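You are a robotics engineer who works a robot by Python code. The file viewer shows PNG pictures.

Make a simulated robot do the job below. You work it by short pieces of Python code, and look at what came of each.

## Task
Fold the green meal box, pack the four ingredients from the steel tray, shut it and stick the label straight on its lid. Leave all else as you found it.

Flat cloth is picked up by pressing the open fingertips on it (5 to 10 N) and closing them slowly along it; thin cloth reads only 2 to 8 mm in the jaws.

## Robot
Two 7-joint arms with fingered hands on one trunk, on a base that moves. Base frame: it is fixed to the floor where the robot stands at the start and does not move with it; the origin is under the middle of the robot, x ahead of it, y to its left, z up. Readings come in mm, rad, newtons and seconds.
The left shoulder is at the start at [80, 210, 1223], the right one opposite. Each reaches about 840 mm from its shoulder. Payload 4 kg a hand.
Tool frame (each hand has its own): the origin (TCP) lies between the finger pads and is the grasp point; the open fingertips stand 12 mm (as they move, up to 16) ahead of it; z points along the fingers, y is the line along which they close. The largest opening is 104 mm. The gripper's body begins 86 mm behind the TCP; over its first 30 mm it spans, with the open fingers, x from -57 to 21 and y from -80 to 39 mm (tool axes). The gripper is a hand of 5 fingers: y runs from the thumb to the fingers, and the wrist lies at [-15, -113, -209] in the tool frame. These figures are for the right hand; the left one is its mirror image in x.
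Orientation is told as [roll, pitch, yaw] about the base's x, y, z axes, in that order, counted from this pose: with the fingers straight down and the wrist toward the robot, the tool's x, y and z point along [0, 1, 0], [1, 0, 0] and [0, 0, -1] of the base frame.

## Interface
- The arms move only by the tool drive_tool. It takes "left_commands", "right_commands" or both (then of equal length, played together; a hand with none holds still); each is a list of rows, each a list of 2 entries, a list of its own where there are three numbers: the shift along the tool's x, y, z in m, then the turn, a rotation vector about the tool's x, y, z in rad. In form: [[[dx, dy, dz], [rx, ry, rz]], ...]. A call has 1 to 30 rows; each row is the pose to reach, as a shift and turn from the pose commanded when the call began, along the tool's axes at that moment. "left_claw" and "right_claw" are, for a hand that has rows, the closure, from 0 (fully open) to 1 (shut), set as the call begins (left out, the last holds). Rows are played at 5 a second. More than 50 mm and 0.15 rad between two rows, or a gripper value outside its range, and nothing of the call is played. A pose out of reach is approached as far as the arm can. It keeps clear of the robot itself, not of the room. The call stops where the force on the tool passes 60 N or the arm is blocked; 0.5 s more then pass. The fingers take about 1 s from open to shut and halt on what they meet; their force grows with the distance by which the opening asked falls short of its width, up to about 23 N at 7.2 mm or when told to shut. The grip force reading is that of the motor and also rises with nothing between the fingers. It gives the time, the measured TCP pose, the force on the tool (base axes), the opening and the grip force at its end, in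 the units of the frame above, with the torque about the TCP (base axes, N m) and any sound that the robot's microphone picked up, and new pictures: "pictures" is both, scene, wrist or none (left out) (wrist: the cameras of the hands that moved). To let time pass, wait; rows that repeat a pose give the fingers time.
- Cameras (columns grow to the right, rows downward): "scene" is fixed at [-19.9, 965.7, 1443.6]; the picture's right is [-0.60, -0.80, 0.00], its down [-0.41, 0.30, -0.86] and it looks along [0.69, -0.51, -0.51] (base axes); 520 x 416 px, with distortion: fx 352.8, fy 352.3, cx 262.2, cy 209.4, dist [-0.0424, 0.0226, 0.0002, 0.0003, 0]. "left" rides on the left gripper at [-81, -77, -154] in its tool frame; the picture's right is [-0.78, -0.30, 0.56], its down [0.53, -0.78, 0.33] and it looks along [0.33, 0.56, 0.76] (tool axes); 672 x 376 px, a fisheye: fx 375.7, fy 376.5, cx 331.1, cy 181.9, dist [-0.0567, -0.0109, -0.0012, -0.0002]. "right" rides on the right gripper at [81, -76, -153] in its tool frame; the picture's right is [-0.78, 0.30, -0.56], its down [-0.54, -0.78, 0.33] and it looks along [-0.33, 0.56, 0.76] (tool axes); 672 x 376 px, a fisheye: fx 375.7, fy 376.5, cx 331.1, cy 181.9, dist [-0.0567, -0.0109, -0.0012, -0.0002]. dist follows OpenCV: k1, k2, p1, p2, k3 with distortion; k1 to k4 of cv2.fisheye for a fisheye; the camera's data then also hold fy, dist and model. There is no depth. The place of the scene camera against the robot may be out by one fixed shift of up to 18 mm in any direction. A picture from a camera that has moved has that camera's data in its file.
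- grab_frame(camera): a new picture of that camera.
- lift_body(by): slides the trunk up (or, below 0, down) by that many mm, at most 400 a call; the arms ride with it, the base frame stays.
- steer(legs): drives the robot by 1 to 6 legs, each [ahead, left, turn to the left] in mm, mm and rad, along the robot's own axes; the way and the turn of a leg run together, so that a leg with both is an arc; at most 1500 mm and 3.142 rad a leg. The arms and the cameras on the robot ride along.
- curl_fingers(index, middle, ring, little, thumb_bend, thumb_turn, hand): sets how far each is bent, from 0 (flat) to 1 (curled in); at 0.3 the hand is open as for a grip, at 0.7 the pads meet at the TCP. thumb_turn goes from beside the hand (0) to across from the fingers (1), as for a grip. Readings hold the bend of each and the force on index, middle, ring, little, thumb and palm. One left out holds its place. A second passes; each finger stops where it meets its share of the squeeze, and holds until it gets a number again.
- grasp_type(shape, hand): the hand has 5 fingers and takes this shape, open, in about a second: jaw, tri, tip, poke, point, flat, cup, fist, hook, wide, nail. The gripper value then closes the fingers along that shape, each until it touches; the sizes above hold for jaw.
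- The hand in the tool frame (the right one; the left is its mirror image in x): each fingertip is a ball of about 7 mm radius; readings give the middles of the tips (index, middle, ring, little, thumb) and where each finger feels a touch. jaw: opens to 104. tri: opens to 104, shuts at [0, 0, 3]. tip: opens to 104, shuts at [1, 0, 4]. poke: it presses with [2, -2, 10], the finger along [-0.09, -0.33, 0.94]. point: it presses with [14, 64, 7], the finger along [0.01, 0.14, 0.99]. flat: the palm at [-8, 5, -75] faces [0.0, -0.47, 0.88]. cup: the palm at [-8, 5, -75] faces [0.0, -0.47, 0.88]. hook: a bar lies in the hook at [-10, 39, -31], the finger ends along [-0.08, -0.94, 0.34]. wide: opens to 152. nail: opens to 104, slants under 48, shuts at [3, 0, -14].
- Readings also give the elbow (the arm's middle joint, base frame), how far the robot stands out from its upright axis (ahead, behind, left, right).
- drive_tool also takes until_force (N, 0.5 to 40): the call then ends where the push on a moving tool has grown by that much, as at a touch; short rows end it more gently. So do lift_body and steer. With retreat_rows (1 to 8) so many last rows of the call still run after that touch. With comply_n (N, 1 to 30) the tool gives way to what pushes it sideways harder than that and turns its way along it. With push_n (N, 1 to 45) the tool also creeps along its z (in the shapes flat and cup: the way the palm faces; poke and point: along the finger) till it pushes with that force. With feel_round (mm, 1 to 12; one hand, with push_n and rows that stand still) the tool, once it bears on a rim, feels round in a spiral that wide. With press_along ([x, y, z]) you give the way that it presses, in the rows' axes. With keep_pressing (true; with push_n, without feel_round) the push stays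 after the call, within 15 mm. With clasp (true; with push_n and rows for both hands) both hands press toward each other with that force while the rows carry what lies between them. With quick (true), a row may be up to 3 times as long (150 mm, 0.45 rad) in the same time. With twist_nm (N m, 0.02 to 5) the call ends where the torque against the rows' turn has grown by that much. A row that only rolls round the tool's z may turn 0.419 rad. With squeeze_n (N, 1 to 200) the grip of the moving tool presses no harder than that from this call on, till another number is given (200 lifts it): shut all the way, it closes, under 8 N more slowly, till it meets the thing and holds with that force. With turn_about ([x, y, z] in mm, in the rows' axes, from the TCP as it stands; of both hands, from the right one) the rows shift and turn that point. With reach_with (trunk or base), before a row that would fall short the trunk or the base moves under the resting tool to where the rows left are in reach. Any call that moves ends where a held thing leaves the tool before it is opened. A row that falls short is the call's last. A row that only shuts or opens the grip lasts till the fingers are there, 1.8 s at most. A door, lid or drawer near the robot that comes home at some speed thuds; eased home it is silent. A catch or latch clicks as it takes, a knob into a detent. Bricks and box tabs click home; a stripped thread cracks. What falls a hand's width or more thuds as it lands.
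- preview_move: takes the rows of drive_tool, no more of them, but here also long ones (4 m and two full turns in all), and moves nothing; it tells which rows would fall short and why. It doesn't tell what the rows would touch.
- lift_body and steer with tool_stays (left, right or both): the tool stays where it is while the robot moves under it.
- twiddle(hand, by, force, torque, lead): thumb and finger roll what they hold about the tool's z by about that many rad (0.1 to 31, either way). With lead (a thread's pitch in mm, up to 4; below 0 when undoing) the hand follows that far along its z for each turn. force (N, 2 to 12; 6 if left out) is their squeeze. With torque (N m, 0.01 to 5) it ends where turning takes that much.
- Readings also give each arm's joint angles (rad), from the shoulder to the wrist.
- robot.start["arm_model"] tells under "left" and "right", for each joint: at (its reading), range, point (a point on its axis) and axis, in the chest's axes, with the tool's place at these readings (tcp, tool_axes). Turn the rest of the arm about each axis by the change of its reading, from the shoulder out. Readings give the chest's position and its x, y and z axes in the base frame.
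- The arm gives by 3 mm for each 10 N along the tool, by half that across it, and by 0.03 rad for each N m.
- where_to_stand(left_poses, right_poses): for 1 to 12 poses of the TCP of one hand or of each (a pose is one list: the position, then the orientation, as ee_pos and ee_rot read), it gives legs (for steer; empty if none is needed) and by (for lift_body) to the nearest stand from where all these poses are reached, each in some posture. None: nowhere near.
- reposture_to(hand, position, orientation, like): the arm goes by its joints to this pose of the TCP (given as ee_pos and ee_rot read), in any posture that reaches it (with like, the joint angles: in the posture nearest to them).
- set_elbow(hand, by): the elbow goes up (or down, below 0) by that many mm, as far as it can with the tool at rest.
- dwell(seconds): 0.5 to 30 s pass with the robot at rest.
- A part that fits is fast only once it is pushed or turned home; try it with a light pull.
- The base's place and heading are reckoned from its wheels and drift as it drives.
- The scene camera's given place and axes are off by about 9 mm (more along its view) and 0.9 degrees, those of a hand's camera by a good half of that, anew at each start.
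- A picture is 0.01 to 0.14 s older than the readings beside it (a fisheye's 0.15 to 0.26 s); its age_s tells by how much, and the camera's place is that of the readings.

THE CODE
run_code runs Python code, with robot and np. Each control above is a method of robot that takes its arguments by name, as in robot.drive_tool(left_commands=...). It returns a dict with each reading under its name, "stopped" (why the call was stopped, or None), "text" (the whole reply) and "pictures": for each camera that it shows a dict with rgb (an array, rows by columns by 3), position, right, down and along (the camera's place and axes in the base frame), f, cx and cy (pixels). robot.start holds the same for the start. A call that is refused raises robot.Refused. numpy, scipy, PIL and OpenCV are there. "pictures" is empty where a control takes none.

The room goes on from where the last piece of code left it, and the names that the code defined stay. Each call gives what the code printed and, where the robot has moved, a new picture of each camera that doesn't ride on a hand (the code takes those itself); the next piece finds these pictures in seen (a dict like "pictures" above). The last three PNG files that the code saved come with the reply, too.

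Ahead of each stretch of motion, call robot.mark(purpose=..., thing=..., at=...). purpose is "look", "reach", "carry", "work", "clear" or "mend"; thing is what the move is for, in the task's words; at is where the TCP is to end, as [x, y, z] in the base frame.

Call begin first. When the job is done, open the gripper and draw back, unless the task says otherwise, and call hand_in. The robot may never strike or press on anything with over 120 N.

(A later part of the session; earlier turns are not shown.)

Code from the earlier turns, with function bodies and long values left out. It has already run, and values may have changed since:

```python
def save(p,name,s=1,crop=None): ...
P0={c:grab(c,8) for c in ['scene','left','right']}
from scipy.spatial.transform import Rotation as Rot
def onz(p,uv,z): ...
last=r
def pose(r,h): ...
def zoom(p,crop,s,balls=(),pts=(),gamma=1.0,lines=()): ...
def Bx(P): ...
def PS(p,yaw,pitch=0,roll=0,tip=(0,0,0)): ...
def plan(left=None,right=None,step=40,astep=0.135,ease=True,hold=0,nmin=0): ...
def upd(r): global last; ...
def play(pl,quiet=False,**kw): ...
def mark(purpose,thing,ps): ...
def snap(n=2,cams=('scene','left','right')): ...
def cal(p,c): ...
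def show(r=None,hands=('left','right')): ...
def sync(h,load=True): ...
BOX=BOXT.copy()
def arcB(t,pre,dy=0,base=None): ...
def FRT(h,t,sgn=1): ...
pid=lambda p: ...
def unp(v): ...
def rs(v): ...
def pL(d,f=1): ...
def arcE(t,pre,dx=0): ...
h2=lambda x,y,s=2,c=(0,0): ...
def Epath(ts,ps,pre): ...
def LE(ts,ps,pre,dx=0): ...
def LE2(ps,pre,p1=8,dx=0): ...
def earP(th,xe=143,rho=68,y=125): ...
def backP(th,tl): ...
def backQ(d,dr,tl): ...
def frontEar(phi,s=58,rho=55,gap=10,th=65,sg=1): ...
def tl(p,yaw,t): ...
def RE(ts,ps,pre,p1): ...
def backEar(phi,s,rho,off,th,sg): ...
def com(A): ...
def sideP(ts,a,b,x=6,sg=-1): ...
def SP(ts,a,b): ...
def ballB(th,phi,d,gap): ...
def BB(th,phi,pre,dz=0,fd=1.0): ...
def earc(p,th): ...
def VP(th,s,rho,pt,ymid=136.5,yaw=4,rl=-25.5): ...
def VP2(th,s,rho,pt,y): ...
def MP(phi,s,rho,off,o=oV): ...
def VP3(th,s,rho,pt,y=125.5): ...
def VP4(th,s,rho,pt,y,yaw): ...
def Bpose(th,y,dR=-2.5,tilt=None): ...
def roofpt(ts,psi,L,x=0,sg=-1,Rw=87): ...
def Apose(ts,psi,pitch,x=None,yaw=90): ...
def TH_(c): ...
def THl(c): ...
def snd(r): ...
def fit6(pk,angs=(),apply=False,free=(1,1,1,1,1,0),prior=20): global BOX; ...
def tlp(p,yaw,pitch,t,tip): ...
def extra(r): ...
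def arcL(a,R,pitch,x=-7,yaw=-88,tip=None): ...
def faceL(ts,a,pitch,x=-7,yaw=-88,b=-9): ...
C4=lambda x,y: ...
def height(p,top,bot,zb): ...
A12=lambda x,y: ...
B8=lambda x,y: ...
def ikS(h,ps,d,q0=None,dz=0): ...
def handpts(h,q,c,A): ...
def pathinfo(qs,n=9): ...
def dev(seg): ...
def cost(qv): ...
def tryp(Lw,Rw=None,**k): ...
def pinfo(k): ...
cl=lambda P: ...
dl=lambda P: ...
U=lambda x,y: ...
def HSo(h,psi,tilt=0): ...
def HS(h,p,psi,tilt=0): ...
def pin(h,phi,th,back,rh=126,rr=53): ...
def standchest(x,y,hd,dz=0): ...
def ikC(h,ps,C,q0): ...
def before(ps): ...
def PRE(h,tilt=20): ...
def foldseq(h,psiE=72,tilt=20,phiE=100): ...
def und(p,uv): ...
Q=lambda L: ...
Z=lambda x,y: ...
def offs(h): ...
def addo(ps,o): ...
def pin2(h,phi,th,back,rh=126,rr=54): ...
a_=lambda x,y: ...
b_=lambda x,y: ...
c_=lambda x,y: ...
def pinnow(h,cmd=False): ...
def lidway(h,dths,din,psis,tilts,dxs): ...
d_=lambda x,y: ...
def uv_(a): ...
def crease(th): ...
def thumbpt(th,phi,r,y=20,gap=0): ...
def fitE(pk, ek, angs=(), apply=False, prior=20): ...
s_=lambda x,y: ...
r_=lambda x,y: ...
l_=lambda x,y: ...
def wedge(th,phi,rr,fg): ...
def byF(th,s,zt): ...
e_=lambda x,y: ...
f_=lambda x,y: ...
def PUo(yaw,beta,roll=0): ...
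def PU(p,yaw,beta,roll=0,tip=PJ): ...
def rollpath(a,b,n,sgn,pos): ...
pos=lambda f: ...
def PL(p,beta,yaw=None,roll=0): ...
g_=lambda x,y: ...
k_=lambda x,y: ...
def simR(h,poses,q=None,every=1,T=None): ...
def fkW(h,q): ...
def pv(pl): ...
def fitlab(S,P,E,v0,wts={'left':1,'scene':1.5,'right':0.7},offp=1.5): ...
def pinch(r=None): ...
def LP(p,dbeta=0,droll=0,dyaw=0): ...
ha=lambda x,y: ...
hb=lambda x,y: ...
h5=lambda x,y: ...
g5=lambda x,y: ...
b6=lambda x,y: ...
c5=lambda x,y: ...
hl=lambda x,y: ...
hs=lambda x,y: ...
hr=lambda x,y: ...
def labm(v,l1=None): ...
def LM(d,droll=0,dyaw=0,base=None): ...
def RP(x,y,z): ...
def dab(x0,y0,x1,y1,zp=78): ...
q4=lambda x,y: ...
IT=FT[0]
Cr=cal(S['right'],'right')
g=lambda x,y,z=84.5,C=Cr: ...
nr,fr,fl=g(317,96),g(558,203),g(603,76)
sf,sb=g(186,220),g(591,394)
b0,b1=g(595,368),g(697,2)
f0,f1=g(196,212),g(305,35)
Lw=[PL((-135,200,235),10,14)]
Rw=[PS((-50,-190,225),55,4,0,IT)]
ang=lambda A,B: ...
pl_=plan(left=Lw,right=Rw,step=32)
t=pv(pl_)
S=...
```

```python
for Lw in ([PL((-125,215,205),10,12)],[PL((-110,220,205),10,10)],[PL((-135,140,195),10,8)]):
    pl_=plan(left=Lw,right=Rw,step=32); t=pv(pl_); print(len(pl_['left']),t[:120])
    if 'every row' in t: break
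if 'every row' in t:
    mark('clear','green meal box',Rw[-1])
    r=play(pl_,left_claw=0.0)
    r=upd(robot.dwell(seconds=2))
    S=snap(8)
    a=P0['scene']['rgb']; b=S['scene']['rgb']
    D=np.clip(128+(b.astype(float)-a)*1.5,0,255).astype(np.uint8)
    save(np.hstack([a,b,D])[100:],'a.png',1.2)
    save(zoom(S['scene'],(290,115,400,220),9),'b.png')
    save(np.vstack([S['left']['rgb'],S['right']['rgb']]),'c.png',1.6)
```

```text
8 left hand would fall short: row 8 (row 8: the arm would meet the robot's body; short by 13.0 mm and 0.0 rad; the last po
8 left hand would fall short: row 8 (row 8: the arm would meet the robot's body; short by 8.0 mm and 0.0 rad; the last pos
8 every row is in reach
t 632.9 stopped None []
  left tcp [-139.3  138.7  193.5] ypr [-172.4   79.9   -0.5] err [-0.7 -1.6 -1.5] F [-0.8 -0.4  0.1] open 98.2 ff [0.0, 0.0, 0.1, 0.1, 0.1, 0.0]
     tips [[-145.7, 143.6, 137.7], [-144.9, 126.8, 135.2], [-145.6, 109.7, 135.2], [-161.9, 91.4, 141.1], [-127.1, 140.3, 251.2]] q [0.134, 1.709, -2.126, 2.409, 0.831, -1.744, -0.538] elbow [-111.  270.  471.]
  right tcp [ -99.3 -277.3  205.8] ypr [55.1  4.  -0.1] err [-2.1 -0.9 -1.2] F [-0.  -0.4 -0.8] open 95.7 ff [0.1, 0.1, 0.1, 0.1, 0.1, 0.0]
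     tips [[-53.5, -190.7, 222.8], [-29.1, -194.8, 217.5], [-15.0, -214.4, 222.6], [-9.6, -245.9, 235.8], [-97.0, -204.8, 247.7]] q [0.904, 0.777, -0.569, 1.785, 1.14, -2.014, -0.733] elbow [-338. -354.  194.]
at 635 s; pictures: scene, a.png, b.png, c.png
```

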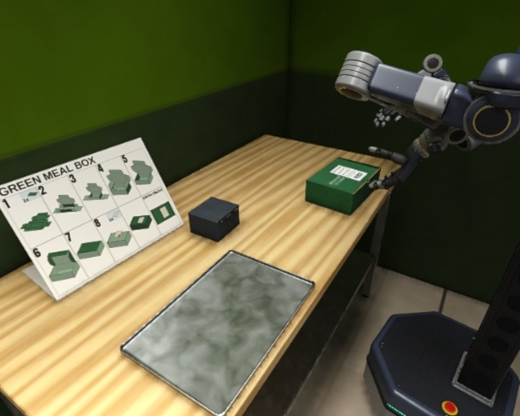

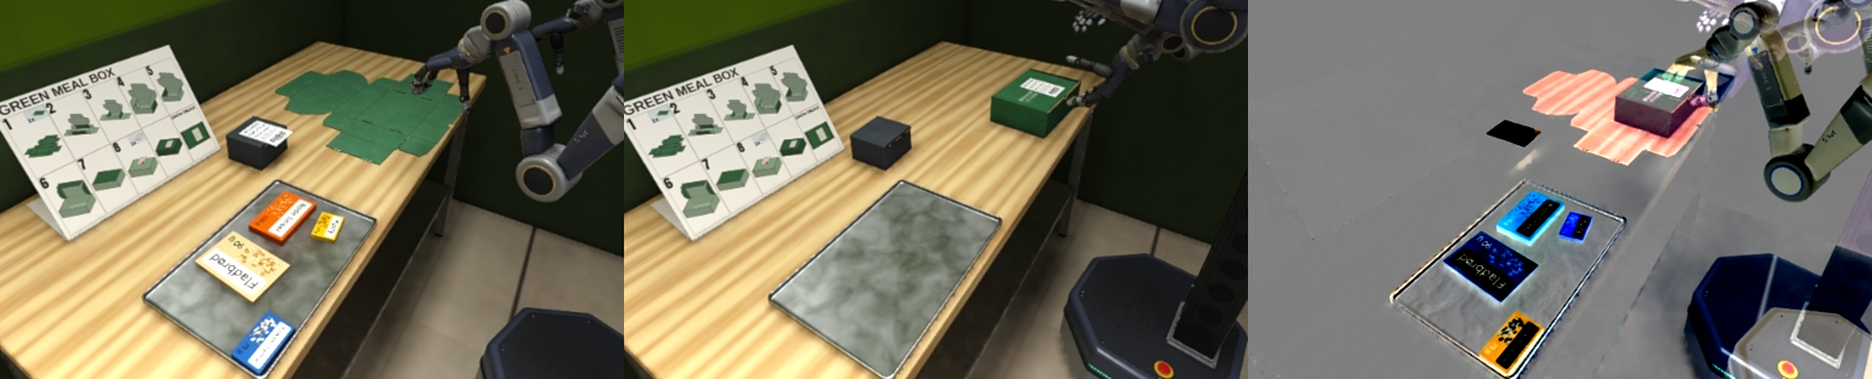

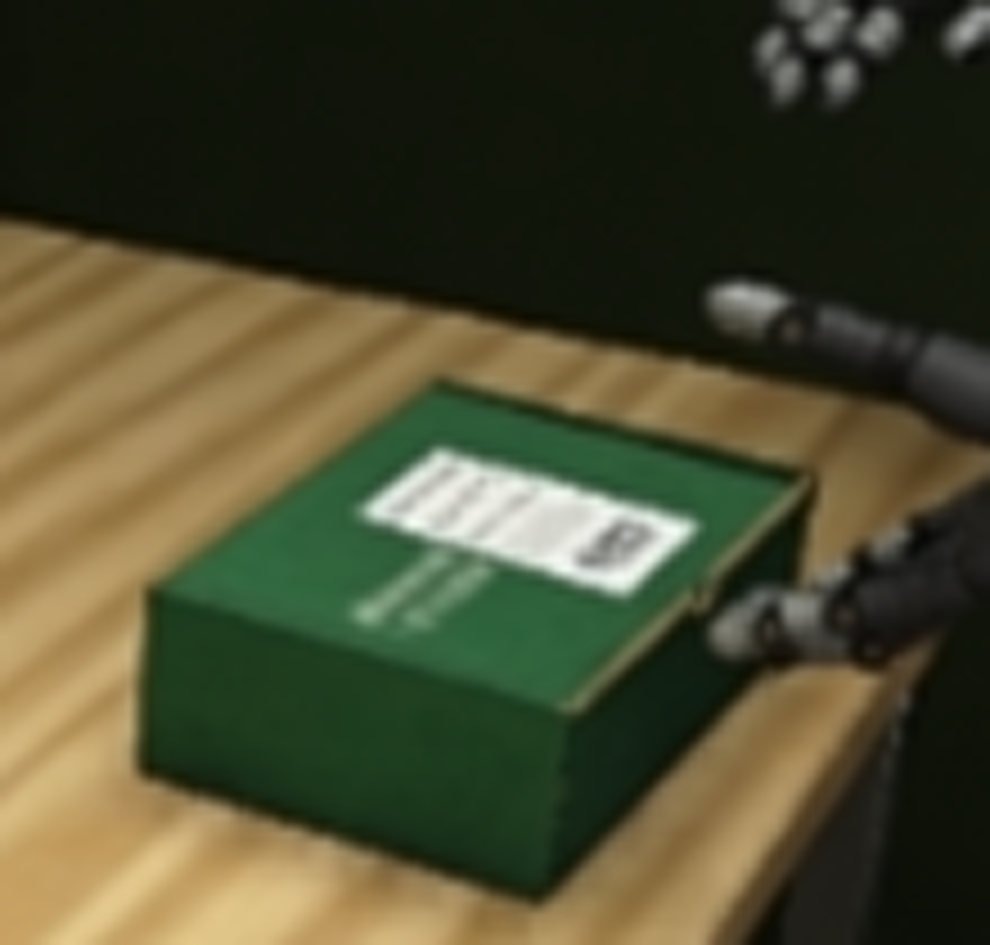

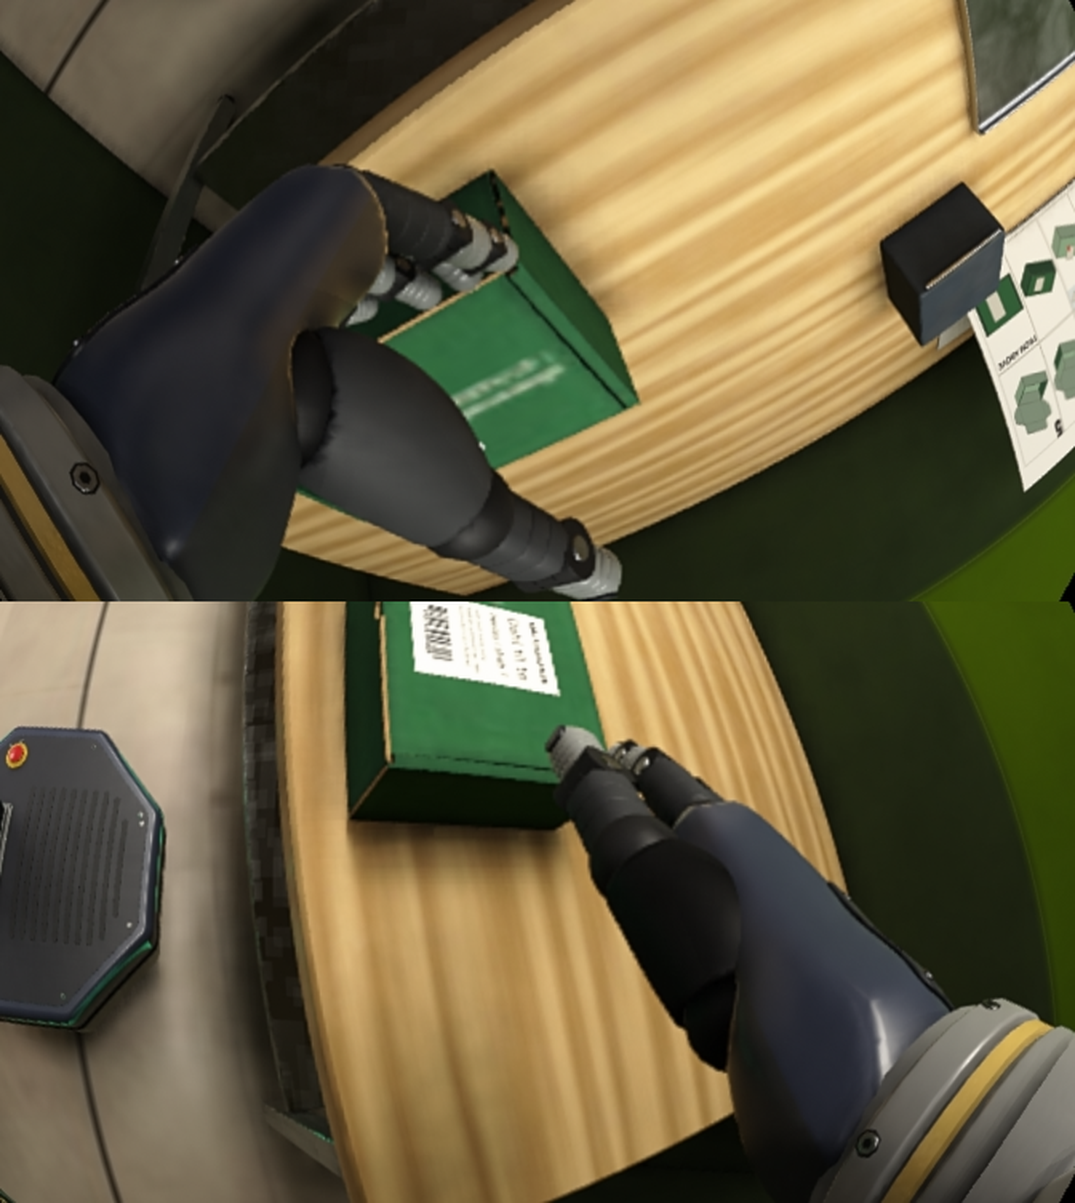

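```python
robot.mark(purpose='clear',thing='green meal box',at=[round(float(x),1) for x in pose(last,'left')[0]-150*np.array([np.cos(0.212),np.sin(0.212),0])])
r=upd(robot.steer(legs=[[-150,0,0]])); sync('left'); sync('right'); show(r)
S2=snap(8,('scene','right'))
A_=zoom(S['scene'],(290,135,400,220),6); B_=zoom(S2['scene'],(290,135,400,220),6)
save(np.hstack([B_,np.clip(128+(B_.astype(float)-A_)*2,0,255).astype(np.uint8)]),'a.png')
save(S2['right'],'b.png',2)
```

```text
t 636.8 stopped None []
  left tcp [-286.1  147.7  192.3] ypr [-172.7   79.9   -0.5] err [0. 0. 0.] F [-0.3 -0.   0.8] open 98.2 ff [0.1, 0.0, 0.1, 0.0, 0.0, 0.0]
     tips [[-292.5, 152.7, 136.5], [-291.8, 135.9, 133.9], [-292.5, 118.8, 134.0], [-308.9, 100.6, 139.9], [-274.0, 149.3, 250.1]] q [0.134, 1.707, -2.128, 2.409, 0.829, -1.744, -0.538] elbow [-258.  276.  472.]
  right tcp [-248.4 -267.2  207.2] ypr [54.8  4.   0. ] err [0.1 0.1 0.3] F [0.6 0.9 1.1] open 95.7 ff [0.1, 0.0, 0.0, 0.0, 0.1, 0.1]
     tips [[-202.1, -180.9, 224.2], [-177.7, -185.2, 218.9], [-163.7, -204.8, 224.0], [-158.4, -236.4, 237.1], [-245.6, -194.8, 249.2]] q [0.902, 0.777, -0.569, 1.784, 1.14, -2.014, -0.735] elbow [-491. -343.  194.]
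at 637 s; pictures: scene, a.png, b.png
```

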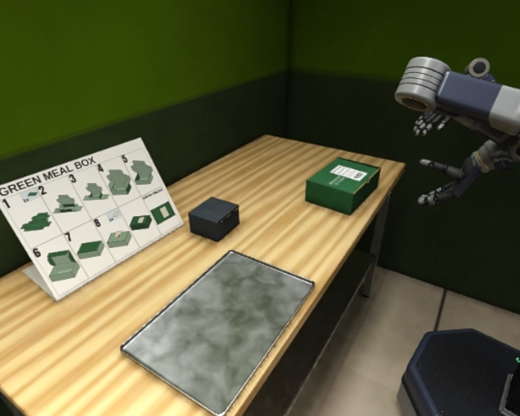

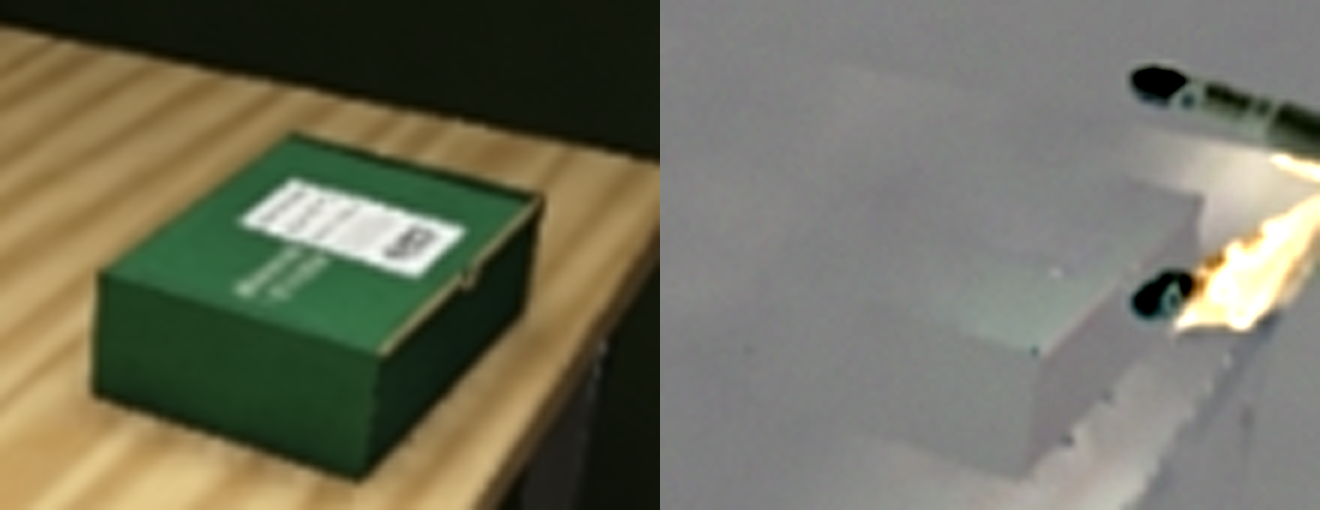

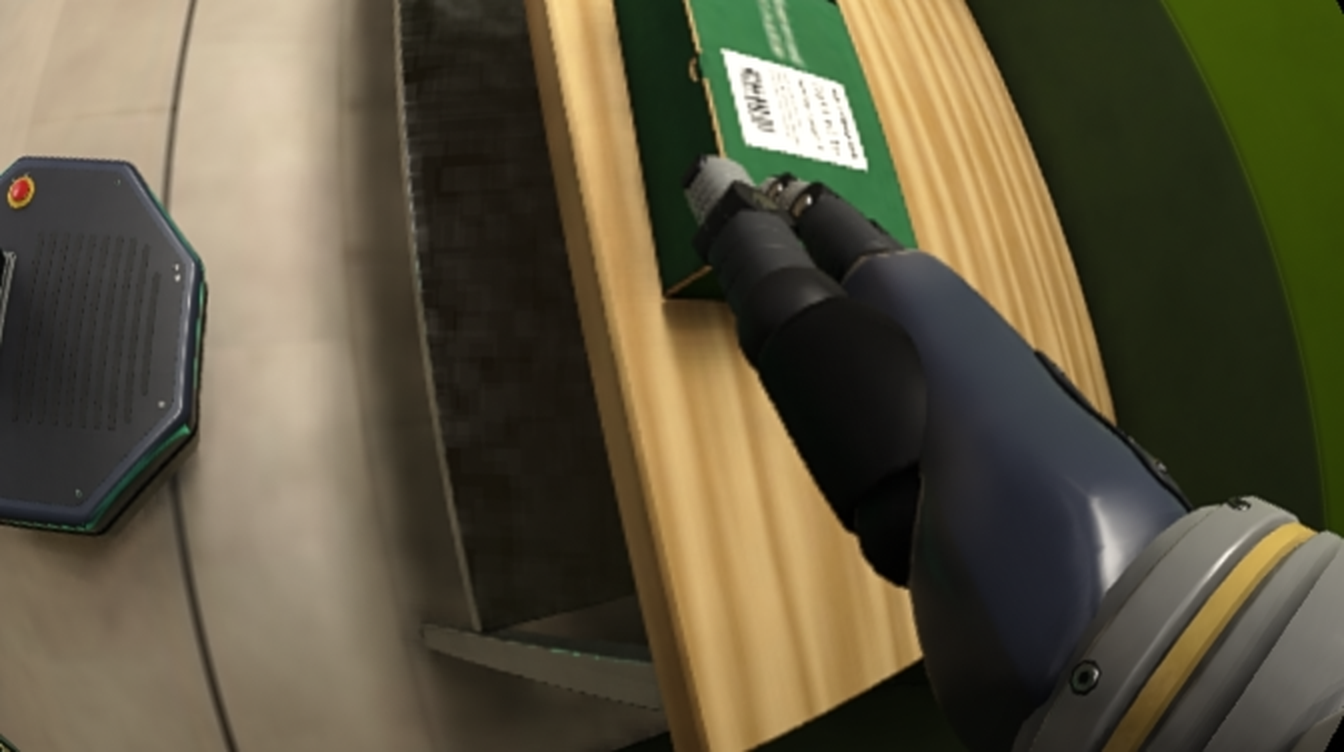

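Request:
hand_in()

```text
Handed in.
```

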